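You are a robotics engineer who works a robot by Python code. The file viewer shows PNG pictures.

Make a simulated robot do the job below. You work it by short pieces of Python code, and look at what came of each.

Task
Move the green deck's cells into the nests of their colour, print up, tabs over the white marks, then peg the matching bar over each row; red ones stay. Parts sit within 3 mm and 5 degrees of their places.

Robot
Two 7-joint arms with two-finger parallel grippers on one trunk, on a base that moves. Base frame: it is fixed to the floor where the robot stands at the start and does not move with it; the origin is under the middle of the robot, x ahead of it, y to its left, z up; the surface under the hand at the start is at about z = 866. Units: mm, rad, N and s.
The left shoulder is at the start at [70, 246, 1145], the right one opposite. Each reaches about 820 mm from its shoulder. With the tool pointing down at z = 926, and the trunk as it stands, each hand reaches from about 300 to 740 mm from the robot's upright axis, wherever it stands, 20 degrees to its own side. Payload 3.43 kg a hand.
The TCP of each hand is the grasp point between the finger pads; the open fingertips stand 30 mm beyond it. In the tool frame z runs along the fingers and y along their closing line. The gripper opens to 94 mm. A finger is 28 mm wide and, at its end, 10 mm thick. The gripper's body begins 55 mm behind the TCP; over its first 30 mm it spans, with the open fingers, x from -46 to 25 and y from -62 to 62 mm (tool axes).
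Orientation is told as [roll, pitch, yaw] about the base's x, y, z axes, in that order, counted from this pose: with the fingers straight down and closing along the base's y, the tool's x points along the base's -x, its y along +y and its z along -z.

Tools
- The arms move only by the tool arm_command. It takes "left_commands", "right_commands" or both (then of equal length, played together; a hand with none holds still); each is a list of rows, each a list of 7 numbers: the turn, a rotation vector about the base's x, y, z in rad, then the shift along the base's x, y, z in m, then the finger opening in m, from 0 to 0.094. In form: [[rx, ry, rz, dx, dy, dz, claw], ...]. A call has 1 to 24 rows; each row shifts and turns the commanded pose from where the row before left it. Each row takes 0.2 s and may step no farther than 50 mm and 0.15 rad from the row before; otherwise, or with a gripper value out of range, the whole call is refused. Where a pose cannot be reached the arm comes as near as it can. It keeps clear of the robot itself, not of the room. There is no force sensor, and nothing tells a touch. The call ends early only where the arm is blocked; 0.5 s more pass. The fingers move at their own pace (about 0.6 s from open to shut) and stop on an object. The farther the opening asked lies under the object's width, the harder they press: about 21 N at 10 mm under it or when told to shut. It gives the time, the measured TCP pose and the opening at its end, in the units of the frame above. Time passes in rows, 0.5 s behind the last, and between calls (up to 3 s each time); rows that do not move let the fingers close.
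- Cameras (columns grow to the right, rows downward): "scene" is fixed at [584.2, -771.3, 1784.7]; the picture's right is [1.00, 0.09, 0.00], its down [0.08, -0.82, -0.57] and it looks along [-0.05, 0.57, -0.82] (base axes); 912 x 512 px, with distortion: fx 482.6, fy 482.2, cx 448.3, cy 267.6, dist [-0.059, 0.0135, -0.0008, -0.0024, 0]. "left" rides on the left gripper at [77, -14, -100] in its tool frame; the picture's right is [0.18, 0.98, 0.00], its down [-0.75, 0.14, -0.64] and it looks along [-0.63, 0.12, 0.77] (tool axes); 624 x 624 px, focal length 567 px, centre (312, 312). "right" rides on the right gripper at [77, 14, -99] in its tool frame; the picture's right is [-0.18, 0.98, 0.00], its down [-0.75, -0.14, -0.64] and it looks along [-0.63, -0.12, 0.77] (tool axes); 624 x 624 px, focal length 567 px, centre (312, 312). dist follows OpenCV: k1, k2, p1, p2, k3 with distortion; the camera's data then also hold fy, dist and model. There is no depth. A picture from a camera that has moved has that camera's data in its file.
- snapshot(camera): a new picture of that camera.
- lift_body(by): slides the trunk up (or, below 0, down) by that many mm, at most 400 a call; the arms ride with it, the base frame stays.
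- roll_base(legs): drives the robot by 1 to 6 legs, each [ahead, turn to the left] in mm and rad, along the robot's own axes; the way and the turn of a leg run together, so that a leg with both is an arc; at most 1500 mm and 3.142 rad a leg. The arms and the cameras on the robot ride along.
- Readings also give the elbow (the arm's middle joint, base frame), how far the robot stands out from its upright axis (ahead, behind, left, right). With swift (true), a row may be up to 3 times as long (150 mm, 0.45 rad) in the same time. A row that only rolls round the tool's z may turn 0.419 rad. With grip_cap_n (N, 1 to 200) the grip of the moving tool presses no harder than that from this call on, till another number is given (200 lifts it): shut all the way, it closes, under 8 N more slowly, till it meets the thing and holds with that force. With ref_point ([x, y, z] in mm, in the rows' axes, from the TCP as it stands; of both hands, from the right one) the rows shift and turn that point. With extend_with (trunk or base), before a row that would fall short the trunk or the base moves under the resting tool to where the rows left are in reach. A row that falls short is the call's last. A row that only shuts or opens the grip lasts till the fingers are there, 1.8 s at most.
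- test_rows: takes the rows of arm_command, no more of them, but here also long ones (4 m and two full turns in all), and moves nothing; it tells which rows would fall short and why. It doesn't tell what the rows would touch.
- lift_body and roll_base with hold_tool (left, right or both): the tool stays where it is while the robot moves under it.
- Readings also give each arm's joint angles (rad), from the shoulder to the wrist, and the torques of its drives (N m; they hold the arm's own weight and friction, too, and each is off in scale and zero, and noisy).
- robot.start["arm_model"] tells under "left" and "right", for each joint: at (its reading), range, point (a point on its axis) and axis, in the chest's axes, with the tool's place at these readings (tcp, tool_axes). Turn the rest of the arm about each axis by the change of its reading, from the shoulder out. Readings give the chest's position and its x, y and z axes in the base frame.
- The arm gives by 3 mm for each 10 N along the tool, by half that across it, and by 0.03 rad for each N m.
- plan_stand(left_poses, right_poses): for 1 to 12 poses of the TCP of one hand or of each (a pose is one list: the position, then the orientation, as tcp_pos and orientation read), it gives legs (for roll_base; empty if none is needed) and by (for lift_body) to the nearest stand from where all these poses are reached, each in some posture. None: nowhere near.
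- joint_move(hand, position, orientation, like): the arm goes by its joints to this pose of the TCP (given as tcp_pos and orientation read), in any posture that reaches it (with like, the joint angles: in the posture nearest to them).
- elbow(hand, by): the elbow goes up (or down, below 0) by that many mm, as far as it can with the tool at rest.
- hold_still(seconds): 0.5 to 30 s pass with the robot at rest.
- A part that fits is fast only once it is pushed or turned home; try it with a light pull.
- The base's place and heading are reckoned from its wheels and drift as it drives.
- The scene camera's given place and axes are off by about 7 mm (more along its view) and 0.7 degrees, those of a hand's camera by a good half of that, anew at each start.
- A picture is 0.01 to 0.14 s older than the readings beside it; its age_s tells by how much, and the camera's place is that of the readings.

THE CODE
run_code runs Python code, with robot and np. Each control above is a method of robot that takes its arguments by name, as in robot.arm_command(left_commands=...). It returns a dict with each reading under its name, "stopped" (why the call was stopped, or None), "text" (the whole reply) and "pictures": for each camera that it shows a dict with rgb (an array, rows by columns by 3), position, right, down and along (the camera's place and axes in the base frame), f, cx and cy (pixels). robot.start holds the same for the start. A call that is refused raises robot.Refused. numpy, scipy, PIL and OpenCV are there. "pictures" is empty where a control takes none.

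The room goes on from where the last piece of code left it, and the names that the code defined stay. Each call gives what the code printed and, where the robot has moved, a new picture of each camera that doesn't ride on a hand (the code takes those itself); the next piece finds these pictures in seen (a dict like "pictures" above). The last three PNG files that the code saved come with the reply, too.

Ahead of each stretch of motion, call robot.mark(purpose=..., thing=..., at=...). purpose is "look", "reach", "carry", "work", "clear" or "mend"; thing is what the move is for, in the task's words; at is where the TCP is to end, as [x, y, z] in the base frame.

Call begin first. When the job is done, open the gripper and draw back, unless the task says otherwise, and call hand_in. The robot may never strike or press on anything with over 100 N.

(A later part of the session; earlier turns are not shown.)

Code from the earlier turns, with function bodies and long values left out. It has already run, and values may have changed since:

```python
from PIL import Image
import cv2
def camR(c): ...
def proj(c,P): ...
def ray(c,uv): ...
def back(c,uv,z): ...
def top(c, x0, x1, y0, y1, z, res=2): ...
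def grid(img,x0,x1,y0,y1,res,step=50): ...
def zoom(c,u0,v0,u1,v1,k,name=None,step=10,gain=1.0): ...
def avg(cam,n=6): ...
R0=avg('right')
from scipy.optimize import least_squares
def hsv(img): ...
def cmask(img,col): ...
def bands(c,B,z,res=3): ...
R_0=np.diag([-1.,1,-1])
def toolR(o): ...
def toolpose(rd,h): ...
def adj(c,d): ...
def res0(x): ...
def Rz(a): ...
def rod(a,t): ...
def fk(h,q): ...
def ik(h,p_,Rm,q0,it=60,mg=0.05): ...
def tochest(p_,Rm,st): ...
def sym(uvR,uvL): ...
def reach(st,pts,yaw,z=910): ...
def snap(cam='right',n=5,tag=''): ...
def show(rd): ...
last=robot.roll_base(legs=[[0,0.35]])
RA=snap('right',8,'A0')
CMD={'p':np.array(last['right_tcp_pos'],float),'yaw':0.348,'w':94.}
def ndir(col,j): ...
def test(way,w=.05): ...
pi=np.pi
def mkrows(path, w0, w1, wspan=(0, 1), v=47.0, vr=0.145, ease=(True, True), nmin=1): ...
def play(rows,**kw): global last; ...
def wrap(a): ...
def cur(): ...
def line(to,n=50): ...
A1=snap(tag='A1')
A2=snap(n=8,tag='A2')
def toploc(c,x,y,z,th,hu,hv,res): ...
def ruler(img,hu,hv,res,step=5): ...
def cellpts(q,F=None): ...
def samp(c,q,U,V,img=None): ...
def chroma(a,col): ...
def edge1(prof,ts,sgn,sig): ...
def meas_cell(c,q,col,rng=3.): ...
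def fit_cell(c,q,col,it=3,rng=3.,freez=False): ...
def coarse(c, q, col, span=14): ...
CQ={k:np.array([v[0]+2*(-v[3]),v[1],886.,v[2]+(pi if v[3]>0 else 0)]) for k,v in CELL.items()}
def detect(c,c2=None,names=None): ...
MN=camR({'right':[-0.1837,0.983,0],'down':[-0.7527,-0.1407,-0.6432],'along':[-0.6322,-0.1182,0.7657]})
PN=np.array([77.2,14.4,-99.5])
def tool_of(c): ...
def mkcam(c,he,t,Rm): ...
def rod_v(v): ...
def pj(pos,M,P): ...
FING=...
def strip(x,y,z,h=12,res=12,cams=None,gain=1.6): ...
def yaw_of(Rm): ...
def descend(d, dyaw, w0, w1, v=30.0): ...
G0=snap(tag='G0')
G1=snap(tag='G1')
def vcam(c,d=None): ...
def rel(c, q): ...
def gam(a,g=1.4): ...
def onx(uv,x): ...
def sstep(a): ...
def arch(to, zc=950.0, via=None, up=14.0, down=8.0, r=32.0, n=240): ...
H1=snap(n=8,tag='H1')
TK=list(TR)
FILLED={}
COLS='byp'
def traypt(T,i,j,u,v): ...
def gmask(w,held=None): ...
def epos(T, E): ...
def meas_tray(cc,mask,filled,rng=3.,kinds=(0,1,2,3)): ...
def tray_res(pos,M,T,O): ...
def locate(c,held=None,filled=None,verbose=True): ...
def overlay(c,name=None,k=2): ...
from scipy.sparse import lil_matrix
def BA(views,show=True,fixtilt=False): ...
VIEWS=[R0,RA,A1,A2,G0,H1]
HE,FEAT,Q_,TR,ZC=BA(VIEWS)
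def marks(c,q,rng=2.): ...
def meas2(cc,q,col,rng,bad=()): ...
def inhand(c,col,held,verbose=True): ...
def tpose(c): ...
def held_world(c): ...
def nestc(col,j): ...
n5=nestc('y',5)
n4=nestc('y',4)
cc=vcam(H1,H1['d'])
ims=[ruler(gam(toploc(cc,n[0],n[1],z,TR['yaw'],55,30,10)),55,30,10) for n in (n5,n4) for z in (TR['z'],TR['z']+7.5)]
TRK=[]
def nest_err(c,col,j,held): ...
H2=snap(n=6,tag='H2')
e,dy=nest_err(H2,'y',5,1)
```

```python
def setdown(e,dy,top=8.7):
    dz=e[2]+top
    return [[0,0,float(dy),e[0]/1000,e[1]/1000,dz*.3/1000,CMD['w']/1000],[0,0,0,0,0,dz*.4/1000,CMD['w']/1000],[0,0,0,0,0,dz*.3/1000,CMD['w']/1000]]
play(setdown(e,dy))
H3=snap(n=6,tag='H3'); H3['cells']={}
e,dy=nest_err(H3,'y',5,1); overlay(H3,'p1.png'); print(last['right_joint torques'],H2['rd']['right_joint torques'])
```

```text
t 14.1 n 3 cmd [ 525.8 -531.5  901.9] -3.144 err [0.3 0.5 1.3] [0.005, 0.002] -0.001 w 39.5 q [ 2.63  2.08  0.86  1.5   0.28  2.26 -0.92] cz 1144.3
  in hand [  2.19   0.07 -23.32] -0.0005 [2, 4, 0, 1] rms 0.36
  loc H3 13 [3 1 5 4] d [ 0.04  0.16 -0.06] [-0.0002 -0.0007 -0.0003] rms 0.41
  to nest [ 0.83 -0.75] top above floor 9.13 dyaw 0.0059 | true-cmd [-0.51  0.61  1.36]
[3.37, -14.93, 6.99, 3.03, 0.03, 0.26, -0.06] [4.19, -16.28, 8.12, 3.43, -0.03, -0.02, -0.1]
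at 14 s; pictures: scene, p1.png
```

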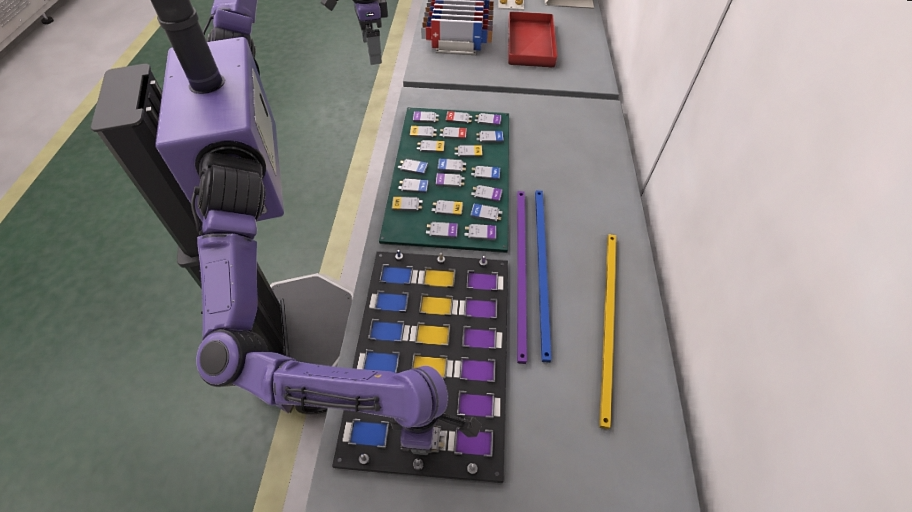

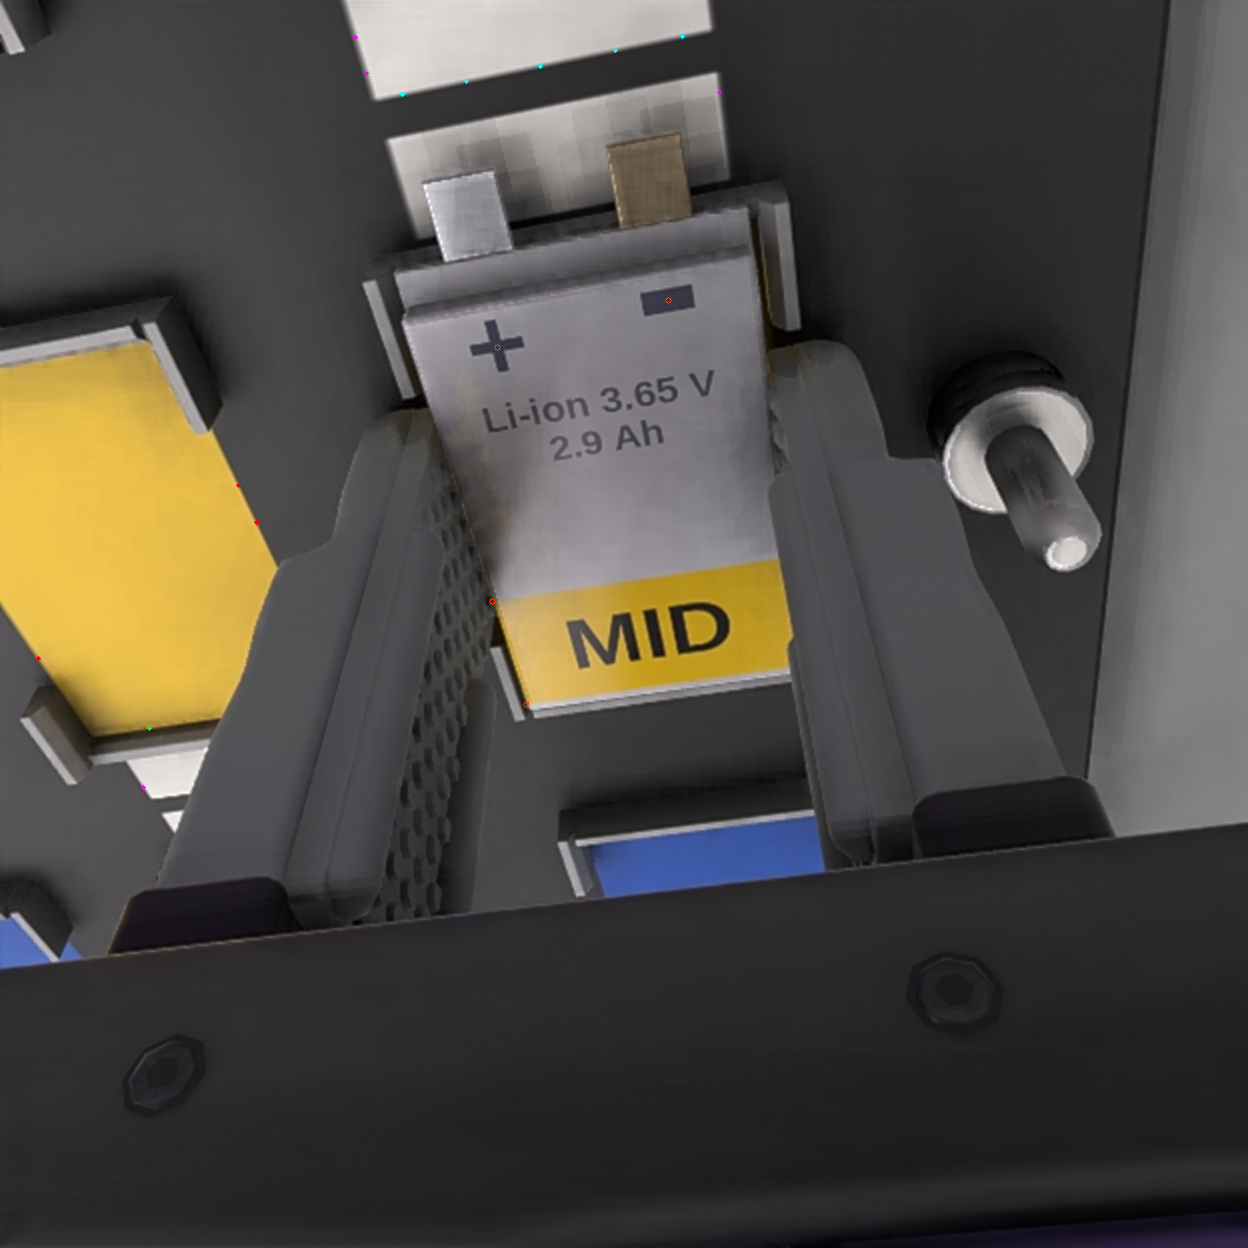

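```python
def pegs():
    return np.array([traypt(TR,i,j,np.array(0.),np.array(v))[:2] for i in range(3) for j,v in ((0,48.5),(5,-48.5))])
def pegclear(rows,w,held):
    # least clearance between the fingers (and held cell) and the pegs along the straight pieces between rows
    p_=CMD['p'].copy(); yw=CMD['yaw']; best=1e9; PG=pegs()
    for r_ in rows:
        for k in range(8):
            p_=p_+np.array(r_[3:6])*125; yw+=r_[2]/8
            for g in PG:
                v=Rz(-yw)[:2,:2]@(g-p_[:2])
                for hx,hy,zb in ((14,w/2+11,-30),(14,w/2+15,-3))+(((46,20,-32),) if held else ()):
                    dd=max(np.hypot(max(abs(v[0])-hx,0),max(abs(v[1])-hy,0))-3.5,p_[2]+zb-901)
                    best=min(best,dd)
    return best
def travel(to,w0,w1,held,via=None,up=14.,down=8.,zc=955.,wspan=(.25,.8)):
    for k in range(5):
        rows=mkrows(arch(to,zc=zc+2*k,via=via,up=up+6*k,down=down+(4*k if down else 0)),w0,w1,wspan,vr=.149)
        cl=pegclear(rows,max(w0,w1,40),held)
        if cl>7: break
    assert cl>5,('peg',cl)
    return rows
def gyaw(q,base): return base+((q[3]-base+pi/2)%pi-pi/2)
def reach_cell(nm,base=-pi,w=49.,via=None,opening=True):
    q=CQ[nm]; to=[q[0],q[1],942.,gyaw(q,base)]
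    w0=47. if opening else CMD['w']
    rows=travel(to,w0,w,False,via=via,down=0)
    tt=robot.test_rows(right_commands=rows[:24])['text']
    assert 'every row' in tt,tt
    if opening:
        robot.mark(purpose='clear',thing=NAME[CUR[0]]+' cell',at=list(map(float,CMD['p']+[0,0,40])))
        play([[0,0,0,0,0,0,w0/1000]])
        c=snap(n=4,tag='rel'+CUR); REL[CUR]=c
    robot.mark(purpose='reach',thing=NAME[nm[0]]+' cell',at=[float(q[0]),float(q[1]),903.])
    play(rows)
NAME={'Y':'yellow','B':'blue','P':'purple'}; REL={}; CUR='Y6'
FILLED[('y',5)]='Y6'; GONE={'Y6'}
reach_cell('P5')
c=REL['Y6']; inhand(c,'y',1); locate(c,held=1); print(held_world(c),nestc('y',5))
K=snap(n=6,tag='hovP5')
Image.fromarray(np.hstack([c['rgb'],K['rgb']])).resize((1872,936),Image.LANCZOS).save('p1.png'); print(last['right_elbow'])
```

```text
t 14.7 n 1 cmd [ 525.8 -531.5  901.9] -3.144 err [-0.8 -1.  -0.3] [-0.002, 0.001] -0.001 w 47.3 q [ 2.64  2.08  0.86  1.49  0.29  2.26 -0.92] cz 1144.2
  t 18.1 n 14 cmd [523.5 -32.6 942. ] -3.138 err [-2.1  1.6 -1.4] [0.003, 0.001] -0.001 w 48.8 q [2.14 0.8  0.86 1.91 1.46 1.42 0.85] cz 1142.5
  in hand [  2.17  -0.06 -22.55] 0.0002 [2, 4, 0, 1] rms 0.30
Traceback (most recent call last):
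  File "code27", line 39, in <module>
    c=REL['Y6']; inhand(c,'y',1); locate(c,held=1); print(held_world(c),nestc('y',5))
                                                          ~~~~~~~~~~^^^
  File "code24", line 39, in held_world
    t,Rm=tpose(c); q=c['q_in']; return t+Rm@R_0@q[:3], yaw_of(Rm)+(q[3]+pi/2)%pi-pi/2
         ~~~~~^^^
  File "code24", line 37, in tpose
    t,Rm=c['T']; d=c['d']; return t+d[:3],rod_v(d[3:])@Rm
                   ~^^^^^
KeyError: 'd'
at 18 s; pictures: scene
```

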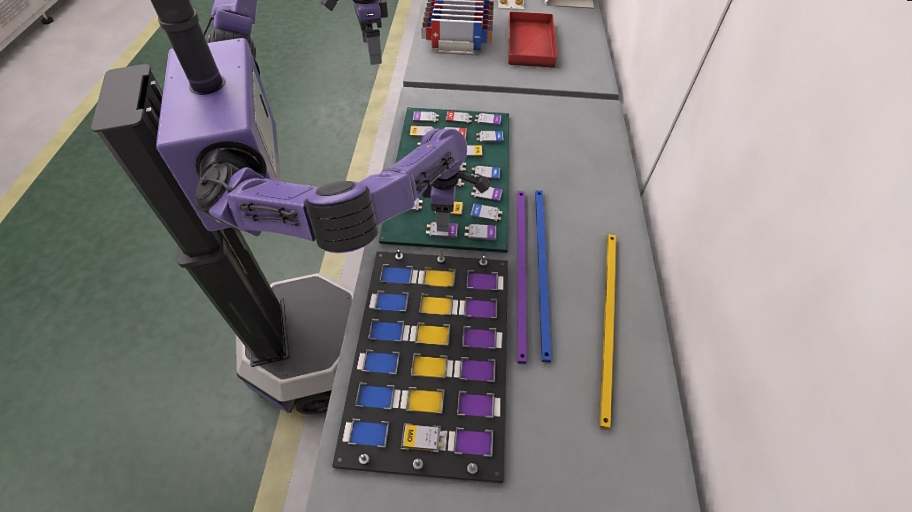

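```python
import inspect
def meas_tray(cc,mask,filled,rng=3.,kinds=(0,1,2,3)):
    E=[]
    for i,col in enumerate(COLS):
        for j in range(6):
            ce=traypt(TR,i,j,np.array(0.),np.array(0.)); far=np.sign(ce[0]-cc['position'][0]); d=ndir(col,j); fl=(col,j) in filled
            if not fl:
                E+=[[i,j,0,sg,far*a] for sg in(-1,1) for a in (-10,-5,0,5,10,15)]
                E+=[[i,j,1,far,a] for a in (-13,-8,-3,3,8,13)]
            E+=[[i,j,2,d,a] for a in ((-15,-8,0,8,15) if not fl or d!=far else (0,))]
            E+=[[i,j,3,sg,d*a] for sg in(-1,1) for a in ((39,42,45) if d!=far else (44.5,))]
    E=np.array([e for e in E if e[2] in kinds],float); P,n=epos(TR,E); img=cc['rgb'].astype(np.float32); out=[]
    ts=np.arange(-rng-.8,rng+.8+1e-6,.1)
    for e,p_,nn in zip(E,P,n):
        if (p_-cc['position'])@cc['along']<30: continue
        t_=np.array([-nn[1],nn[0],0]); tt=ts if e[2]!=2 else ts[np.abs(ts)<2.5]
        G=p_+tt[None,:,None]*nn+np.linspace(-1.,1.,5)[:,None,None]*t_
        uv=proj(cc,G).astype(np.float32)
        if uv.min()<1 or uv.max()>622: continue
        if mask[uv[...,1].astype(int),uv[...,0].astype(int)].any(): continue
        a=cv2.remap(img,uv[...,0],uv[...,1],cv2.INTER_LINEAR).mean(0)
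        ppm=np.linalg.norm(uv[2,-1]-uv[2,0])/(tt[-1]-tt[0])
        f=chroma(a,COLS[int(e[0])]) if e[2]<2 else a.min(-1)
        r_=edge1(f,tt,-1,max(2,6/ppm))
        if r_ is None or r_[1]<(16 if e[2]<2 else 30) or abs(r_[0])>rng: continue
        k=int(np.searchsorted(tt,r_[0])); kk=int(max(6,18/ppm)); ins,outs=a[max(k-kk,0)],a[min(k+kk,len(a)-1)]
        if e[2]>=2 and (ins.min()<100 or outs.max()>min(125,.7*ins.min())): continue
        if e[2]==0 and outs.max()>110: continue
        out.append(np.r_[e,proj(cc,p_+r_[0]*nn),ppm])
    return np.array(out).reshape(-1,8)
def cellmask(c,names):
    # hide tray edges that lie behind cells already in their nests
    return None
def seecells(c,names,mask,d,rng=3.):
    cc=vcam(c,d); out={}
    for k in names:
        q=CQ[k]; P=cellpts(q)
        if ((P-cc['position'])@cc['along']).min()<40: continue
        uv=proj(cc,P)
        if not ((uv>3)&(uv<620)).all(1).any(): continue
        m=meas2(cc,q,k[0].lower(),rng)
        ok={}
        for i,v in m.items():
            pts=[FEAT[i]] if i<2 else [[u,FEAT[i,1]] for u in (12,19,27)]+[FEAT[i]]
            w=np.clip(np.round(proj(cc,cellpts(q,np.array(pts)))).astype(int),0,623)
            if not mask[w[:,1],w[:,0]].any(): ok[i]=v
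        if len(ok)>=2: out[k]=ok
    return out
PLACED={}
def locate(c,held=None,filled=None,verbose=True,marks_=None,sxy=1.2):
    filled=FILLED if filled is None else filled
    if 'T' not in c: c['T']=tool_of(c)
    mask=gmask(c['rd']['right_gripper_width'],held); d=c.get('d0',np.zeros(6)).copy()
    names=list(PLACED) if marks_ is None else marks_
    for it,(rng,kinds) in enumerate(((3,(0,1,3)),(1.6,(0,1,2,3)),(1.,(0,1,2,3)))):
        O=meas_tray(vcam(c,d),mask,filled,rng,kinds); C=seecells(c,names,mask,d,max(rng,2))
        def f(x):
            cc=vcam(c,x); r_=[tray_res(cc['position'],camR(cc),TR,O)/.5]
            for k,m in C.items():
                ids=list(m); r_.append((proj(cc,cellpts(CQ[k])[ids])-np.array([m[i] for i in ids])).ravel()/.7)
            return np.concatenate(r_+[x[:3]/[sxy,sxy,.7],x[3:5]/.0013,[x[5]/.002]])
        o=least_squares(f,d,loss='soft_l1',x_scale=[1,1,1,.003,.003,.003]); d=o.x
    c['tray']=O; c['d']=d; c['lm']=C; sd=np.sqrt(np.diag(np.linalg.inv(o.jac.T@o.jac))); c['sd']=sd
    if verbose: print('  loc',c.get('tag'),np.bincount(O[:,2].astype(int),minlength=4),{k:len(m) for k,m in C.items()},'d',np.round(d[:3],2),'sd',np.round(sd[:3],2),'rms %.2f'%(np.sqrt(np.mean(o.fun[:-6]**2))*.5 if len(o.fun)>6 else 0))
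    return d
def cell_err(c,nm):
    c['T']=tool_of(c); cc=vcam(c); col=nm[0].lower(); q=CQ[nm].copy(); z0=ZC['byp'.index(col)]; q[2]=z0
    q1=coarse(cc,q,col)
    if q1 is not None and np.hypot(*(q1-q)[:2])>2.5: q=q1
    for k in range(3):
        m=meas2(cc,q,col,3.5 if k==0 else 2.); assert len(m)>=4,('few',m.keys())
        ids=list(m); uv=np.array([m[i] for i in ids])
        o=least_squares(lambda x:np.r_[(proj(cc,cellpts(x)[ids])-uv).ravel()/.35,(x[2]-z0)/.7],q); q=o.x
    c['cells']={nm:m}; t,Rm=c['T']; rms=.35*np.sqrt(2*o.cost/len(ids))
    e=q[:3]-t; dy=(q[3]-yaw_of(Rm)+pi/2)%pi-pi/2
    print('  cell',nm,np.round(q,3),'map off',np.round(q[:3]-CQ[nm][:3],2),'rel',np.round(e,2),'dyaw %.4f'%dy,ids,'rms %.2f'%rms)
    assert rms<1.2
    c['q']=q
    return e,dy
c=REL['Y6']; locate(c,held=1); print(held_world(c),nestc('y',5))
for c_ in (H2,H3): locate(c_,held=1,filled={}); print(held_world(c_))
K=snap(n=6,tag='hovP5'); e,dy=cell_err(K,'P5')
Image.fromarray(np.hstack([overlay(c,k=1.5),overlay(K,k=1.5)])).save('p1.png'); print(last['right_elbow'])
```

```text
loc relY6 [4 0 5 5] {} d [-0.23 -0.41  0.24] sd [0.07 0.12 0.21] rms 0.35
(array([ 523.07313894, -531.20883991,  879.78717499]), np.float64(3.1397697621212224)) [ 523.99579928 -531.85173934  870.77861834]
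  loc H2 [10  2  4  6] {} d [-0.32 -0.61 -0.09] sd [0.09 0.08 0.18] rms 0.41
(array([ 523.97491106, -531.03233527,  892.07975069]), np.float64(-3.1378207894296546))
  loc H3 [4 2 4 6] {} d [ 0.06  0.17 -0.02] sd [0.07 0.1  0.2 ] rms 0.43
(array([ 523.18864914, -531.10406244,  879.95236239]), np.float64(3.1366036072529493))
  cell P5 [523.898 -31.502 878.879   0.003] map off [ 0.42  1.13 -0.6 ] rel [  1.35  -0.87 -61.11] dyaw 0.0004 [2, 3, 4, 5, 0, 1] rms 0.25
[397.3, -322.3, 1245.0]
at 18 s; pictures: p1.png
```

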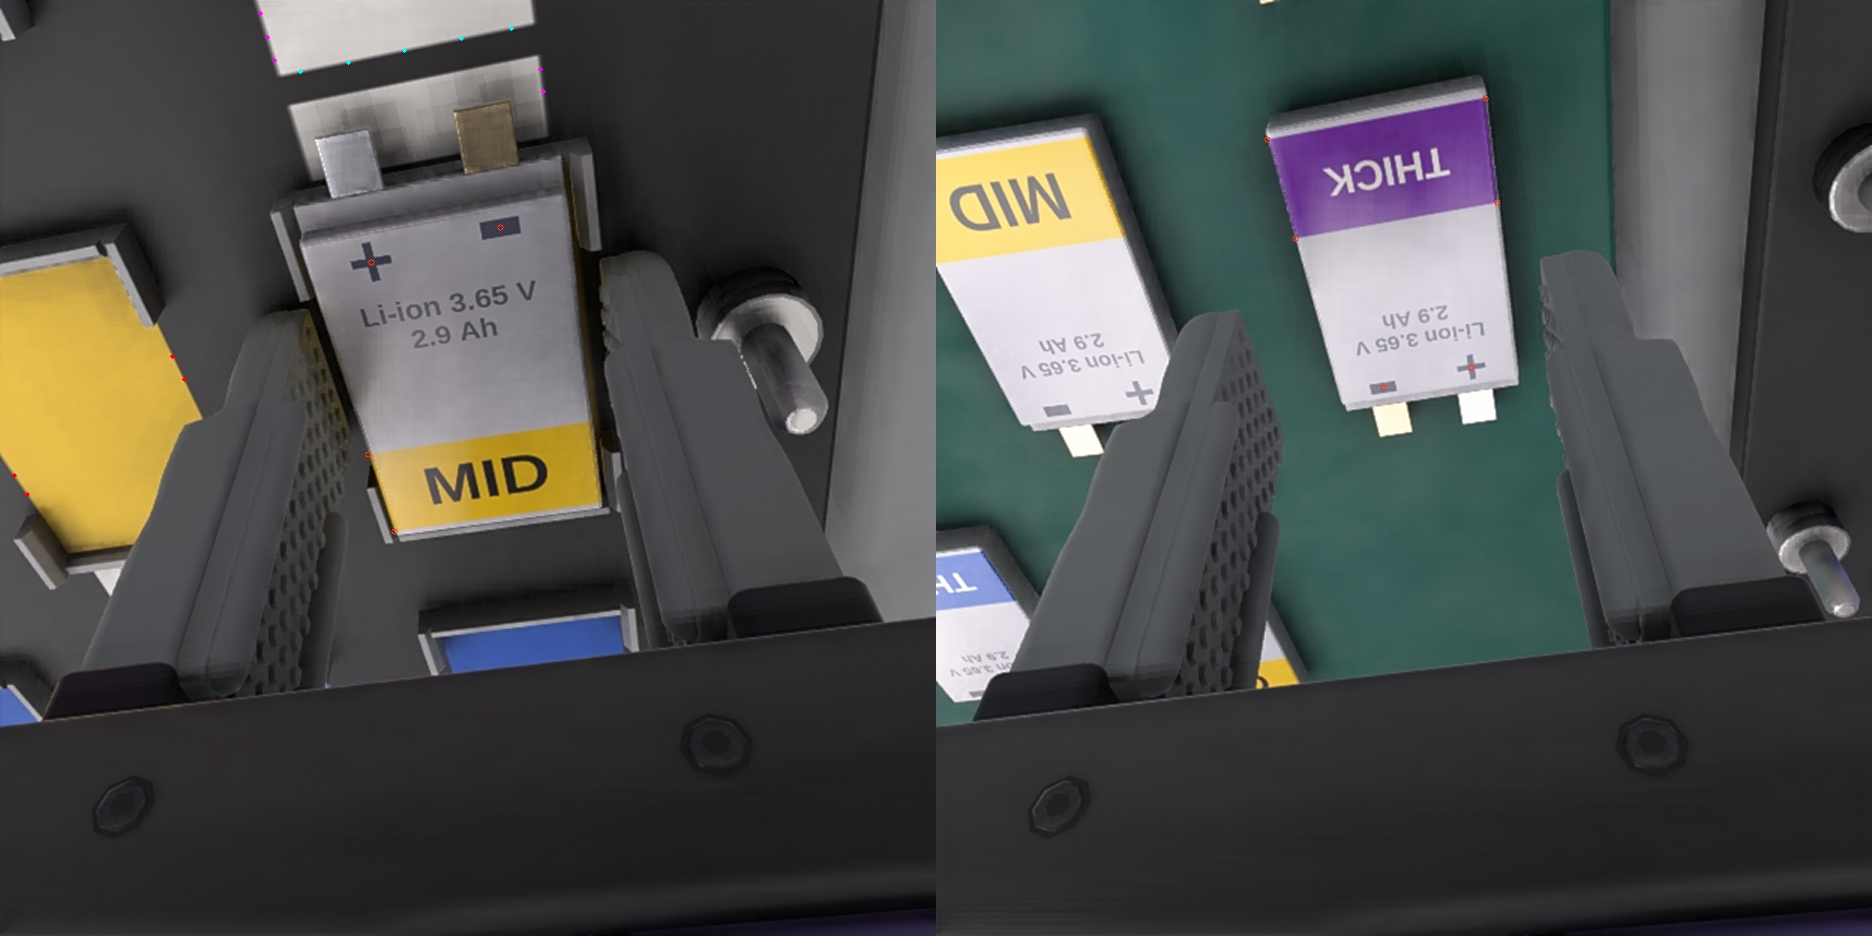

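```python
K['cells'].update(seecells(K,['Y5','B5'],gmask(49),np.zeros(6)))
VIEWS=[R0,RA,A1,A2,G0,H1,H2,H3,K]
for c_ in VIEWS[:3]+[H1]: locate(c_,held=1 if c_ is H1 else None,filled={},verbose=False,sxy=3)
HE,FEAT,Q_,TR,ZC=BA(VIEWS); CQ.update(Q_)
def record_placed(nm,col,j):
    c=REL[nm]; held=HELD[nm]
    q=inhand(c,col,held); locate(c,held=held,marks_=[k for k in PLACED if k!=nm])
    if q is None: return
    pw,yw=held_world(c); n=nestc(col,j); th=TR['yaw']+(pi if ndir(col,j)>0 else 0); dy=(yw-TR['yaw']+pi/2)%pi-pi/2
    CQ[nm]=np.r_[pw,th+dy]; PLACED[nm]=(col,j)
    print('  PLACED',nm,col,j,'off',np.round(pw-n,2),'yaw %.1f deg'%np.degrees(dy))
HELD={'Y6':1}
for c_ in VIEWS:
    if 'Y6' in c_.get('cells',{}): c_['cells']['Y6d']=c_['cells'].pop('Y6')
CQ['Y6d']=CQ['Y6'].copy(); record_placed('Y6','y',5)
def grasp(nm,c):
    global CUR
    e,dy=cell_err(c,nm); CUR=nm; q=c['q']; col=nm[0].lower()
    HELD[nm]=1 if np.cos(q[3]-CMD['yaw'])>0 else -1
    assert np.hypot(*e[:2])<14 and abs(dy)<.1
    robot.mark(purpose='reach',thing=NAME[nm[0]]+' cell',at=list(map(float,q[:3]+[0,0,24])))
    play(descend([e[0],e[1],e[2]+24.],dy,CMD['w'],CMD['w'],v=22.))
    g=snap(n=3,tag='pre'+nm); qi=inhand(g,col,HELD[nm]); g['T']=tool_of(g)
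    assert qi is not None and abs(qi[0])<4 and abs(qi[1])<3.2 and -26.2<qi[2]<-21.3,qi
    return g,qi
def carry(nm,j,qi,yaw,via=None):
    col=nm[0].lower(); n=nestc(col,j)
    assert (1 if np.cos(yaw)<0 else -1)*HELD[nm]==ndir(col,j) and (col,j) not in FILLED
    p_=n+[0,0,9+11-qi[2]]-Rz(yaw)@[qi[0],0,0]
    rows=travel([*p_,yaw+TR['yaw']],32,32,True,via=via)
    tt=robot.test_rows(right_commands=rows[:24])['text']; assert 'every row' in tt,tt
    play([[0,0,0,0,0,0,.032]]); assert 37.5<last['right_gripper_width']<41.5
    robot.mark(purpose='carry',thing=NAME[nm[0]]+' cell',at=list(map(float,p_-[0,0,11])))
    play(rows); assert 37.5<last['right_gripper_width']<41.5
    h=snap(n=5,tag='nest'+nm); return (h,)+nest_err(h,col,j,HELD[nm])
g,qi=grasp('P5',K)
h,e,dy=carry('P5',5,qi,-pi)
Image.fromarray(np.hstack([overlay(g,k=1.5),overlay(h,k=1.5)])).save('p1.png'); print(last['right_elbow'])
```

```text
cost 52.669641881562896 791
he [ 0.8262 -0.22    3.5146 -0.0051  0.005  -0.0037] [0.4243 0.1918 0.5947 0.001  0.0012 0.0015]
finger [13.81315039  0.78666911 29.99691984]
F [-25.81 -10.17 -27.62   9.84  10.13 -19.96  10.13  19.86  29.39 -19.92  29.39  19.91]
z [878.69729047 879.22958026 879.30305099] [1.30244001 0.64793679 0.66053365] base [ 1.25447552  0.41270831 -0.00068253]
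{'x0': (425.7268, 0.3109), 'y0': (-171.4343, 0.3401), 'px': (97.9805, 0.146), 'py': (72.0702, 0.0841), 'yaw': (0.001, 0.0014), 'z': (870.6408, 0.6208), 'hw': (20.8585, 0.0332), 'hl': (31.7547, 0.0712), 'mo': (47.2615, 0.079), 'mw': (18.1194, 0.0333)}
None [0.06 0.02 0.77] [ 0.0001 -0.0007 -0.0001]
A0 [-0.46  0.54 -0.29] [ 0.0011  0.0001 -0.0008]
A1 [ 0.14 -0.01 -0.25] [-0.0006 -0.0001 -0.0001]
A2 [ 0.61 -0.51 -0.08] [-0.0002 -0.     -0.0002]
G0 [-0.29  0.34  0.27] [-0.0002  0.0004 -0.0002]
H1 [ 0.07  0.34 -0.12] [0.0001 0.0007 0.0014]
H2 [-0.15 -0.43 -0.24] [ 0.0002 -0.0007 -0.0002]
H3 [ 0.23  0.29 -0.13] [-0.0001 -0.0005 -0.0001]
hovP5 [-0.16 -0.85  0.44] [-0.0004 -0.0002  0.0005]
  in hand [  2.25  -0.08 -22.65] -0.0003 [2, 4, 0, 1] rms 0.25
  loc relY6 [4 0 5 4] {} d [-0.08 -0.2  -0.02] sd [0.07 0.11 0.21] rms 0.26
  PLACED Y6 y 5 off [-0.92  0.71  8.8 ] yaw -0.2 deg
  cell P5 [523.833 -31.516 878.762   0.003] map off [ 0.1   0.89 -0.55] rel [  1.28  -0.89 -61.22] dyaw 0.0000 [2, 3, 4, 5, 0, 1] rms 0.19
  t 19.1 n 3 cmd [524.8 -33.5 904.8] -3.138 err [-0.3  0.3 -1.3] [0.001, 0.001] -0.001 w 48.8 q [2.06 0.79 0.84 1.89 1.43 1.34 0.89] cz 1142.5
  in hand [  1.     0.38 -23.42] 0.0023 [4, 5, 0, 1] rms 0.37
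  t 20.1 n 1 cmd [524.8 -33.5 904.8] -3.138 err [-0.2  0.4 -1.5] [0.001, 0.001] -0.001 w 39.2 q [2.06 0.79 0.84 1.89 1.43 1.34 0.89] cz 1142.5
  t 23.5 n 14 cmd [ 623.  -531.6  914.1] -3.141 err [ 1.3 -2.1  2.3] [-0.001, 0.002] 0.002 w 39.2 q [ 2.35  1.41  0.46  1.    1.37  1.62 -0.64] cz 1147.2
  in hand [  1.27  -0.11 -23.3 ] -0.0058 [4, 5, 0, 1] rms 0.26
  loc nestP5 [7 0 2 3] {'Y6': 2} d [-0.23 -0.71 -0.37] sd [0.14 0.16 0.25] rms 0.31
  to nest [-1.3   1.51] top above floor 21.48 dyaw 0.0031 | true-cmd [ 1.48 -1.66  1.36]
[302.9, -453.4, 1170.1]
at 24 s; pictures: scene, p1.png
```

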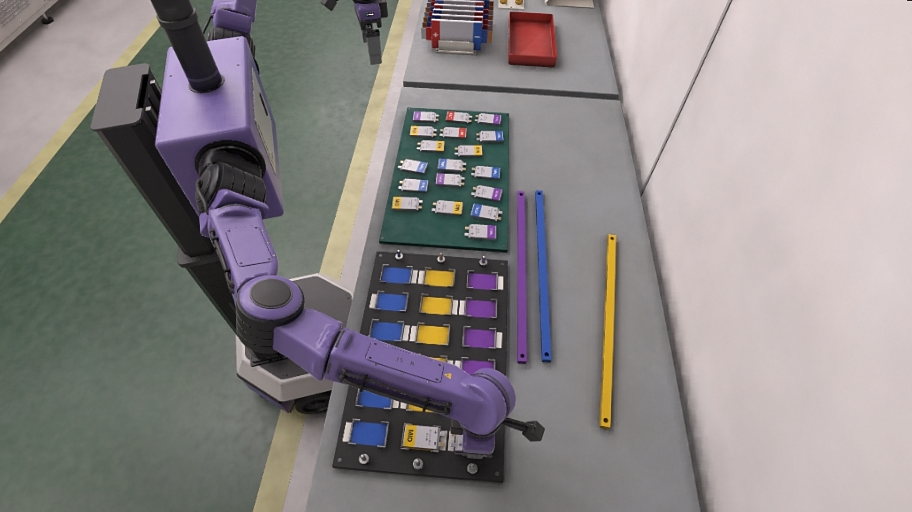

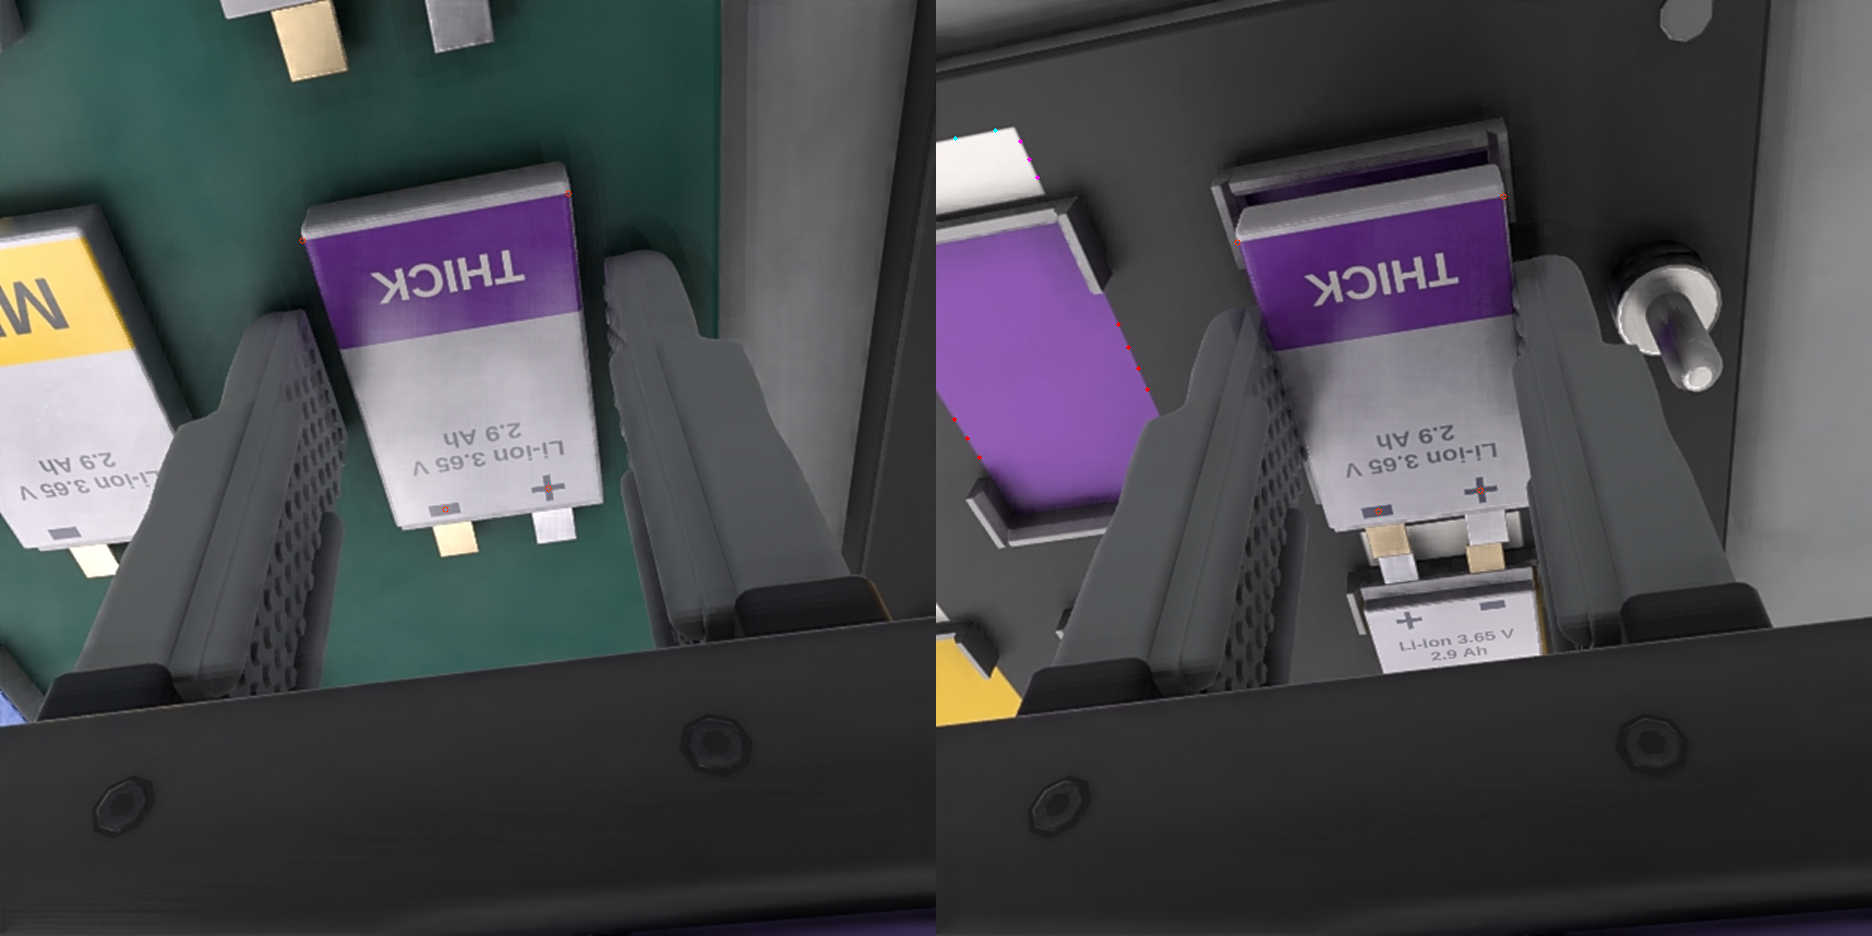

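```python
TOP={'b':8.3,'y':8.9,'p':9.0}
def lower(nm,j,h,e,dy,k=.6):
    col=nm[0].lower(); err=tpose(h)[0]-CMD['p']; e2=e+np.r_[k*err[:2],0]
    assert np.hypot(*e[:2])<5 and abs(dy)<.04 and 16<-e[2]<26
    play(setdown(e2,dy*.7,TOP[col]))
    c=snap(n=3,tag='seat'+nm); e3,dy3=nest_err(c,col,j,HELD[nm])
    print('  torque change',np.round(np.array(c['rd']['right_joint torques'])-h['rd']['right_joint torques'],2))
    return c,e3
c,e3=lower('P5',5,h,e,dy)
overlay(c,'p1.png');
```

```text
t 24.6 n 3 cmd [ 622.6 -531.1  901.6] -3.138 err [ 0.4 -2.6  1.3] [0.0, 0.002] -0.001 w 39.2 q [ 2.31  1.41  0.47  1.    1.41  1.57 -0.63] cz 1147.3
  in hand [  1.2   -0.16 -23.18] -0.0047 [4, 5, 0, 1] rms 0.22
  loc seatP5 [4 0 1 7] {} d [ 0.22  0.04 -0.27] sd [0.13 0.12 0.26] rms 0.41
  to nest [-0.13  0.38] top above floor 8.92 dyaw 0.0031 | true-cmd [ 0.68 -1.04  1.16]
  torque change [-0.74  1.23 -0.76 -0.24  0.07  0.04  0.01]
at 25 s; pictures: scene, p1.png
```

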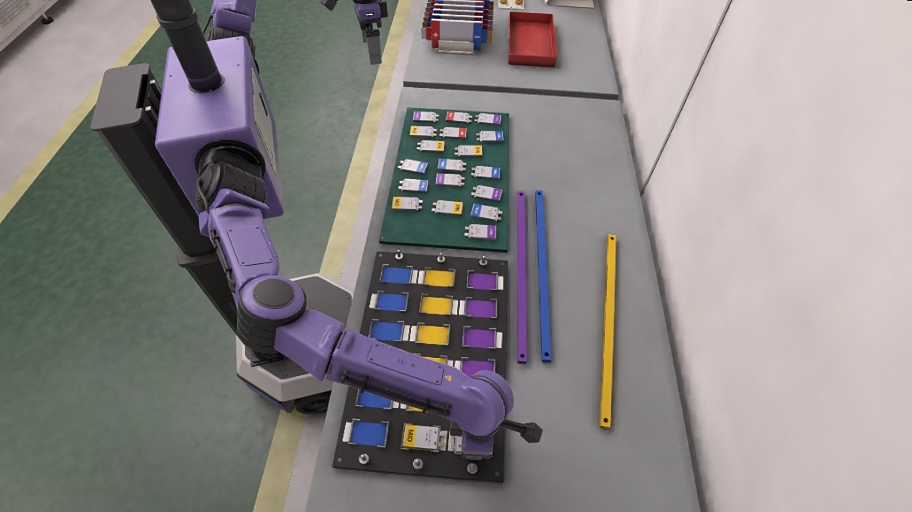

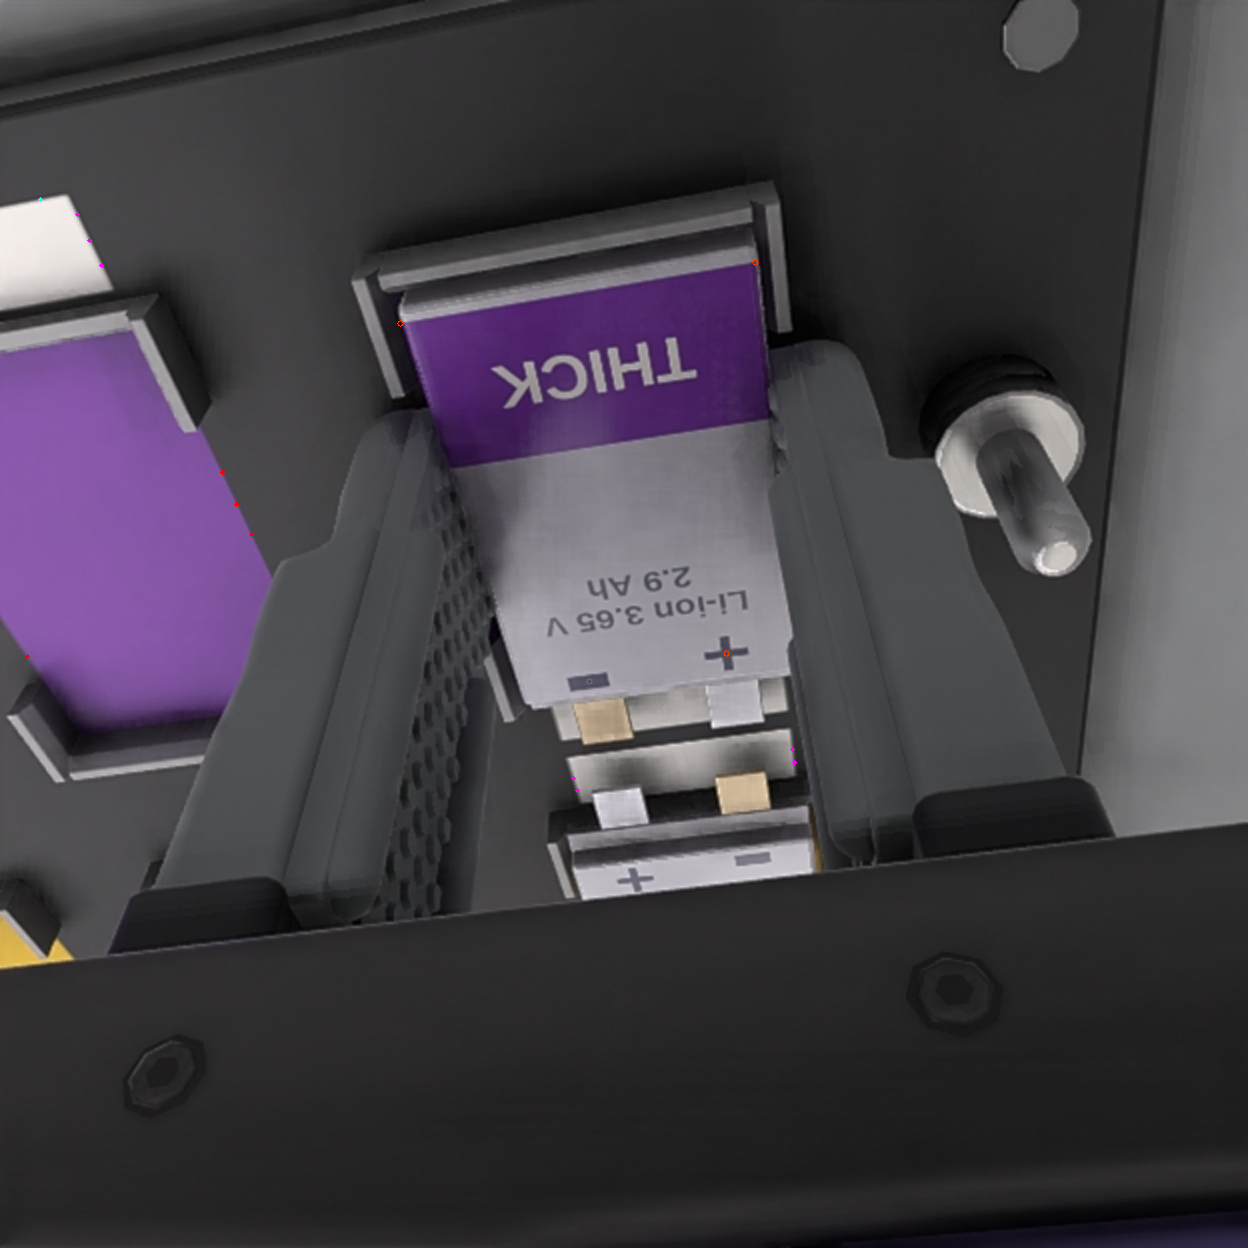

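```python
PEND=('P5',5); FILLED[('p',5)]='P5'; SHOTS=[]
def cycle(nm,j,base=-pi,turn=0.,w=49.,via1=None,via2=None,opening=True):
    global PEND
    print('==',nm,'->',j)
    reach_cell(nm,base,w,via1,opening)
    if PEND: record_placed(PEND[0],PEND[0][0].lower(),PEND[1]); PEND=None
    k=snap(n=4,tag='hov'+nm)
    g,qi=grasp(nm,k)
    h,e,dy=carry(nm,j,qi,base+turn,via2)
    c,e3=lower(nm,j,h,e,dy,.5); col=nm[0].lower()
    SHOTS.append(np.hstack([overlay(a,k=.75) for a in (k,g,h,c)]))
    Image.fromarray(np.vstack(SHOTS[-3:])).save('p1.png')
    print('  elbow',last['right_elbow'])
    assert -e3[2]<TOP[col]+1.3 and np.abs(c['q_in'][:3]-h['q_in'][:3]).max()<.9,'not seated?'
    FILLED[(col,j)]=nm; PEND=(nm,j)
cycle('P6',3)
cycle('P4',1)
```

```text
== P6 -> 3
  t 25.1 n 1 cmd [ 622.6 -531.1  901.6] -3.138 err [ 0.8 -1.8  0.8] [0.0, 0.002] -0.001 w 47.2 q [ 2.31  1.41  0.47  1.    1.41  1.57 -0.63] cz 1147.2
  t 28.5 n 14 cmd [617.7 -30.7 942. ] -3.139 err [ 0.3 -0.  -0.9] [0.004, 0.0] -0.003 w 48.3 q [1.99 0.68 0.92 1.48 1.52 1.48 0.56] cz 1147.3
  in hand [  1.49  -0.33 -22.79] -0.0050 [2, 3, 4, 5, 0, 1] rms 0.38
  loc relP5 [3 0 1 7] {} d [-0.57 -0.4   0.01] sd [0.12 0.12 0.26] rms 0.37
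  PLACED P5 p 5 off [-0.06 -0.32  8.6 ] yaw -0.2 deg
  cell P6 [616.881 -30.343 879.769   0.002] map off [-0.78  0.34  0.46] rel [ -0.79  -0.18 -61.33] dyaw 0.0020 [2, 3, 4, 5, 0, 1] rms 0.19
  t 29.7 n 3 cmd [616.9 -30.9 904.7] -3.137 err [ 0.5 -1.7 -0.4] [0.004, 0.0] -0.005 w 48.3 q [1.92 0.67 0.92 1.48 1.5  1.4  0.6 ] cz 1147.3
  in hand [ -0.11   0.3  -23.94] 0.0035 [4, 5, 0, 1] rms 0.21
  t 30.2 n 1 cmd [616.9 -30.9 904.7] -3.137 err [ 0.6 -1.5 -0.5] [0.004, -0.003] 0.004 w 39.3 q [1.91 0.67 0.92 1.48 1.5  1.4  0.59] cz 1147.3
  t 33.0 n 11 cmd [ 621.8 -387.4  914.6] -3.141 err [ 0.6 -2.3 -0.3] [-0.002, 0.0] 0.001 w 39.3 q [ 2.4   1.44  0.53  1.45  1.21  1.63 -0.2 ] cz 1147.3
  in hand [  0.17  -0.12 -23.76] 0.0074 [4, 5, 0, 1] rms 0.12
  loc nestP6 [20  0  1  5] {} d [-0.36 -0.3   0.49] sd [0.12 0.08 0.09] rms 0.34
  to nest [0.27 1.3 ] top above floor 19.97 dyaw -0.0088 | true-cmd [-0.02 -1.48 -0.21]
  t 34.1 n 3 cmd [ 622.1 -386.9  903.6] -3.147 err [-0.6 -2.7 -0.1] [-0.002, 0.0] 0.005 w 39.3 q [ 2.36  1.43  0.53  1.44  1.24  1.59 -0.18] cz 1147.3
  in hand [  0.14  -0.15 -23.69] 0.0081 [4, 5, 0, 1] rms 0.19
  loc seatP6 [10  0  1  6] {} d [-0.53  1.01 -0.72] sd [0.13 0.08 0.1 ] rms 0.36
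  to nest [-0.15 -0.18] top above floor 8.88 dyaw -0.0075 | true-cmd [ 0.14 -0.6  -0.4 ]
  torque change [-0.16  0.66 -0.29  0.03 -0.02 -0.12 -0.09]
  elbow [298.6, -457.4, 1170.3]
== P4 -> 1
  t 34.6 n 1 cmd [ 622.1 -386.9  903.6] -3.147 err [-0.5 -2.8 -0.4] [-0.001, -0.001] 0.005 w 47.3 q [ 2.36  1.43  0.53  1.44  1.24  1.58 -0.18] cz 1147.3
  t 37.7 n 13 cmd [627.5  99.1 942. ] -3.298 err [-0.2 -1.5 -0.8] [0.005, 0.0] 0.003 w 48.2 q [1.85 0.27 1.   1.08 1.61 1.54 0.71] cz 1147.3
  in hand [  0.33  -0.39 -23.5 ] 0.0071 [4, 5, 0, 1] rms 0.23
  loc relP6 [ 7  0  1 10] {} d [-0.45  0.97 -0.77] sd [0.12 0.07 0.1 ] rms 0.32
  PLACED P6 p 3 off [0.15 0.26 8.69] yaw 0.4 deg
  cell P4 [627.425  99.499 878.842  -0.153] map off [-0.03  0.39 -0.46] rel [  0.49   0.71 -62.78] dyaw 0.0001 [2, 3, 4, 5, 0, 1] rms 0.19
  t 38.9 n 3 cmd [628.   99.8 903.2] -3.298 err [-0.3 -2.1 -0.8] [0.004, 0.002] 0.002 w 48.2 q [1.77 0.26 1.   1.05 1.59 1.47 0.74] cz 1147.3
  in hand [  1.05  -0.68 -22.67] 0.0007 [4, 5, 0, 1] rms 0.42
  t 39.9 n 1 cmd [628.   99.8 903.2] -3.298 err [-0.2 -1.8 -0.8] [0.004, 0.0] 0.002 w 39.4 q [1.77 0.26 1.   1.05 1.59 1.47 0.74] cz 1147.3
  t 42.6 n 11 cmd [ 622.8 -243.3  913.3] -3.141 err [ 0.4 -1.8 -1.1] [0.002, -0.005] 0.001 w 39.4 q [2.18 1.18 0.67 1.61 1.36 1.49 0.2 ] cz 1147.3
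  in hand [  0.9   -0.09 -22.51] 0.0013 [4, 5, 0, 1] rms 0.38
  loc nestP4 [18  0  0  4] {} d [ 0.   -0.23 -0.2 ] sd [1.2  0.08 0.09] rms 0.35
  to nest [2.28 0.67] top above floor 19.37 dyaw -0.0026 | true-cmd [-2.28 -0.7  -0.79]
  t 43.6 n 3 cmd [ 624.  -243.   902.9] -3.142 err [-1.   0.2  0.4] [0.0, -0.005] 0.000 w 39.4 q [2.15 1.17 0.68 1.6  1.37 1.46 0.22] cz 1147.3
  in hand [  0.89  -0.14 -22.49] 0.0025 [4, 5, 0, 1] rms 0.36
  loc seatP4 [9 0 1 8] {} d [-0.05 -0.65 -0.27] sd [0.12 0.07 0.09] rms 0.25
  to nest [-0.35 -0.3 ] top above floor 8.96 dyaw -0.0004 | true-cmd [-0.85 -0.14 -0.85]
  torque change [ 0.68  0.52 -0.43  0.15 -0.19 -0.2  -0.02]
  elbow [353.2, -412.0, 1201.7]
at 44 s; pictures: scene, p1.png
```

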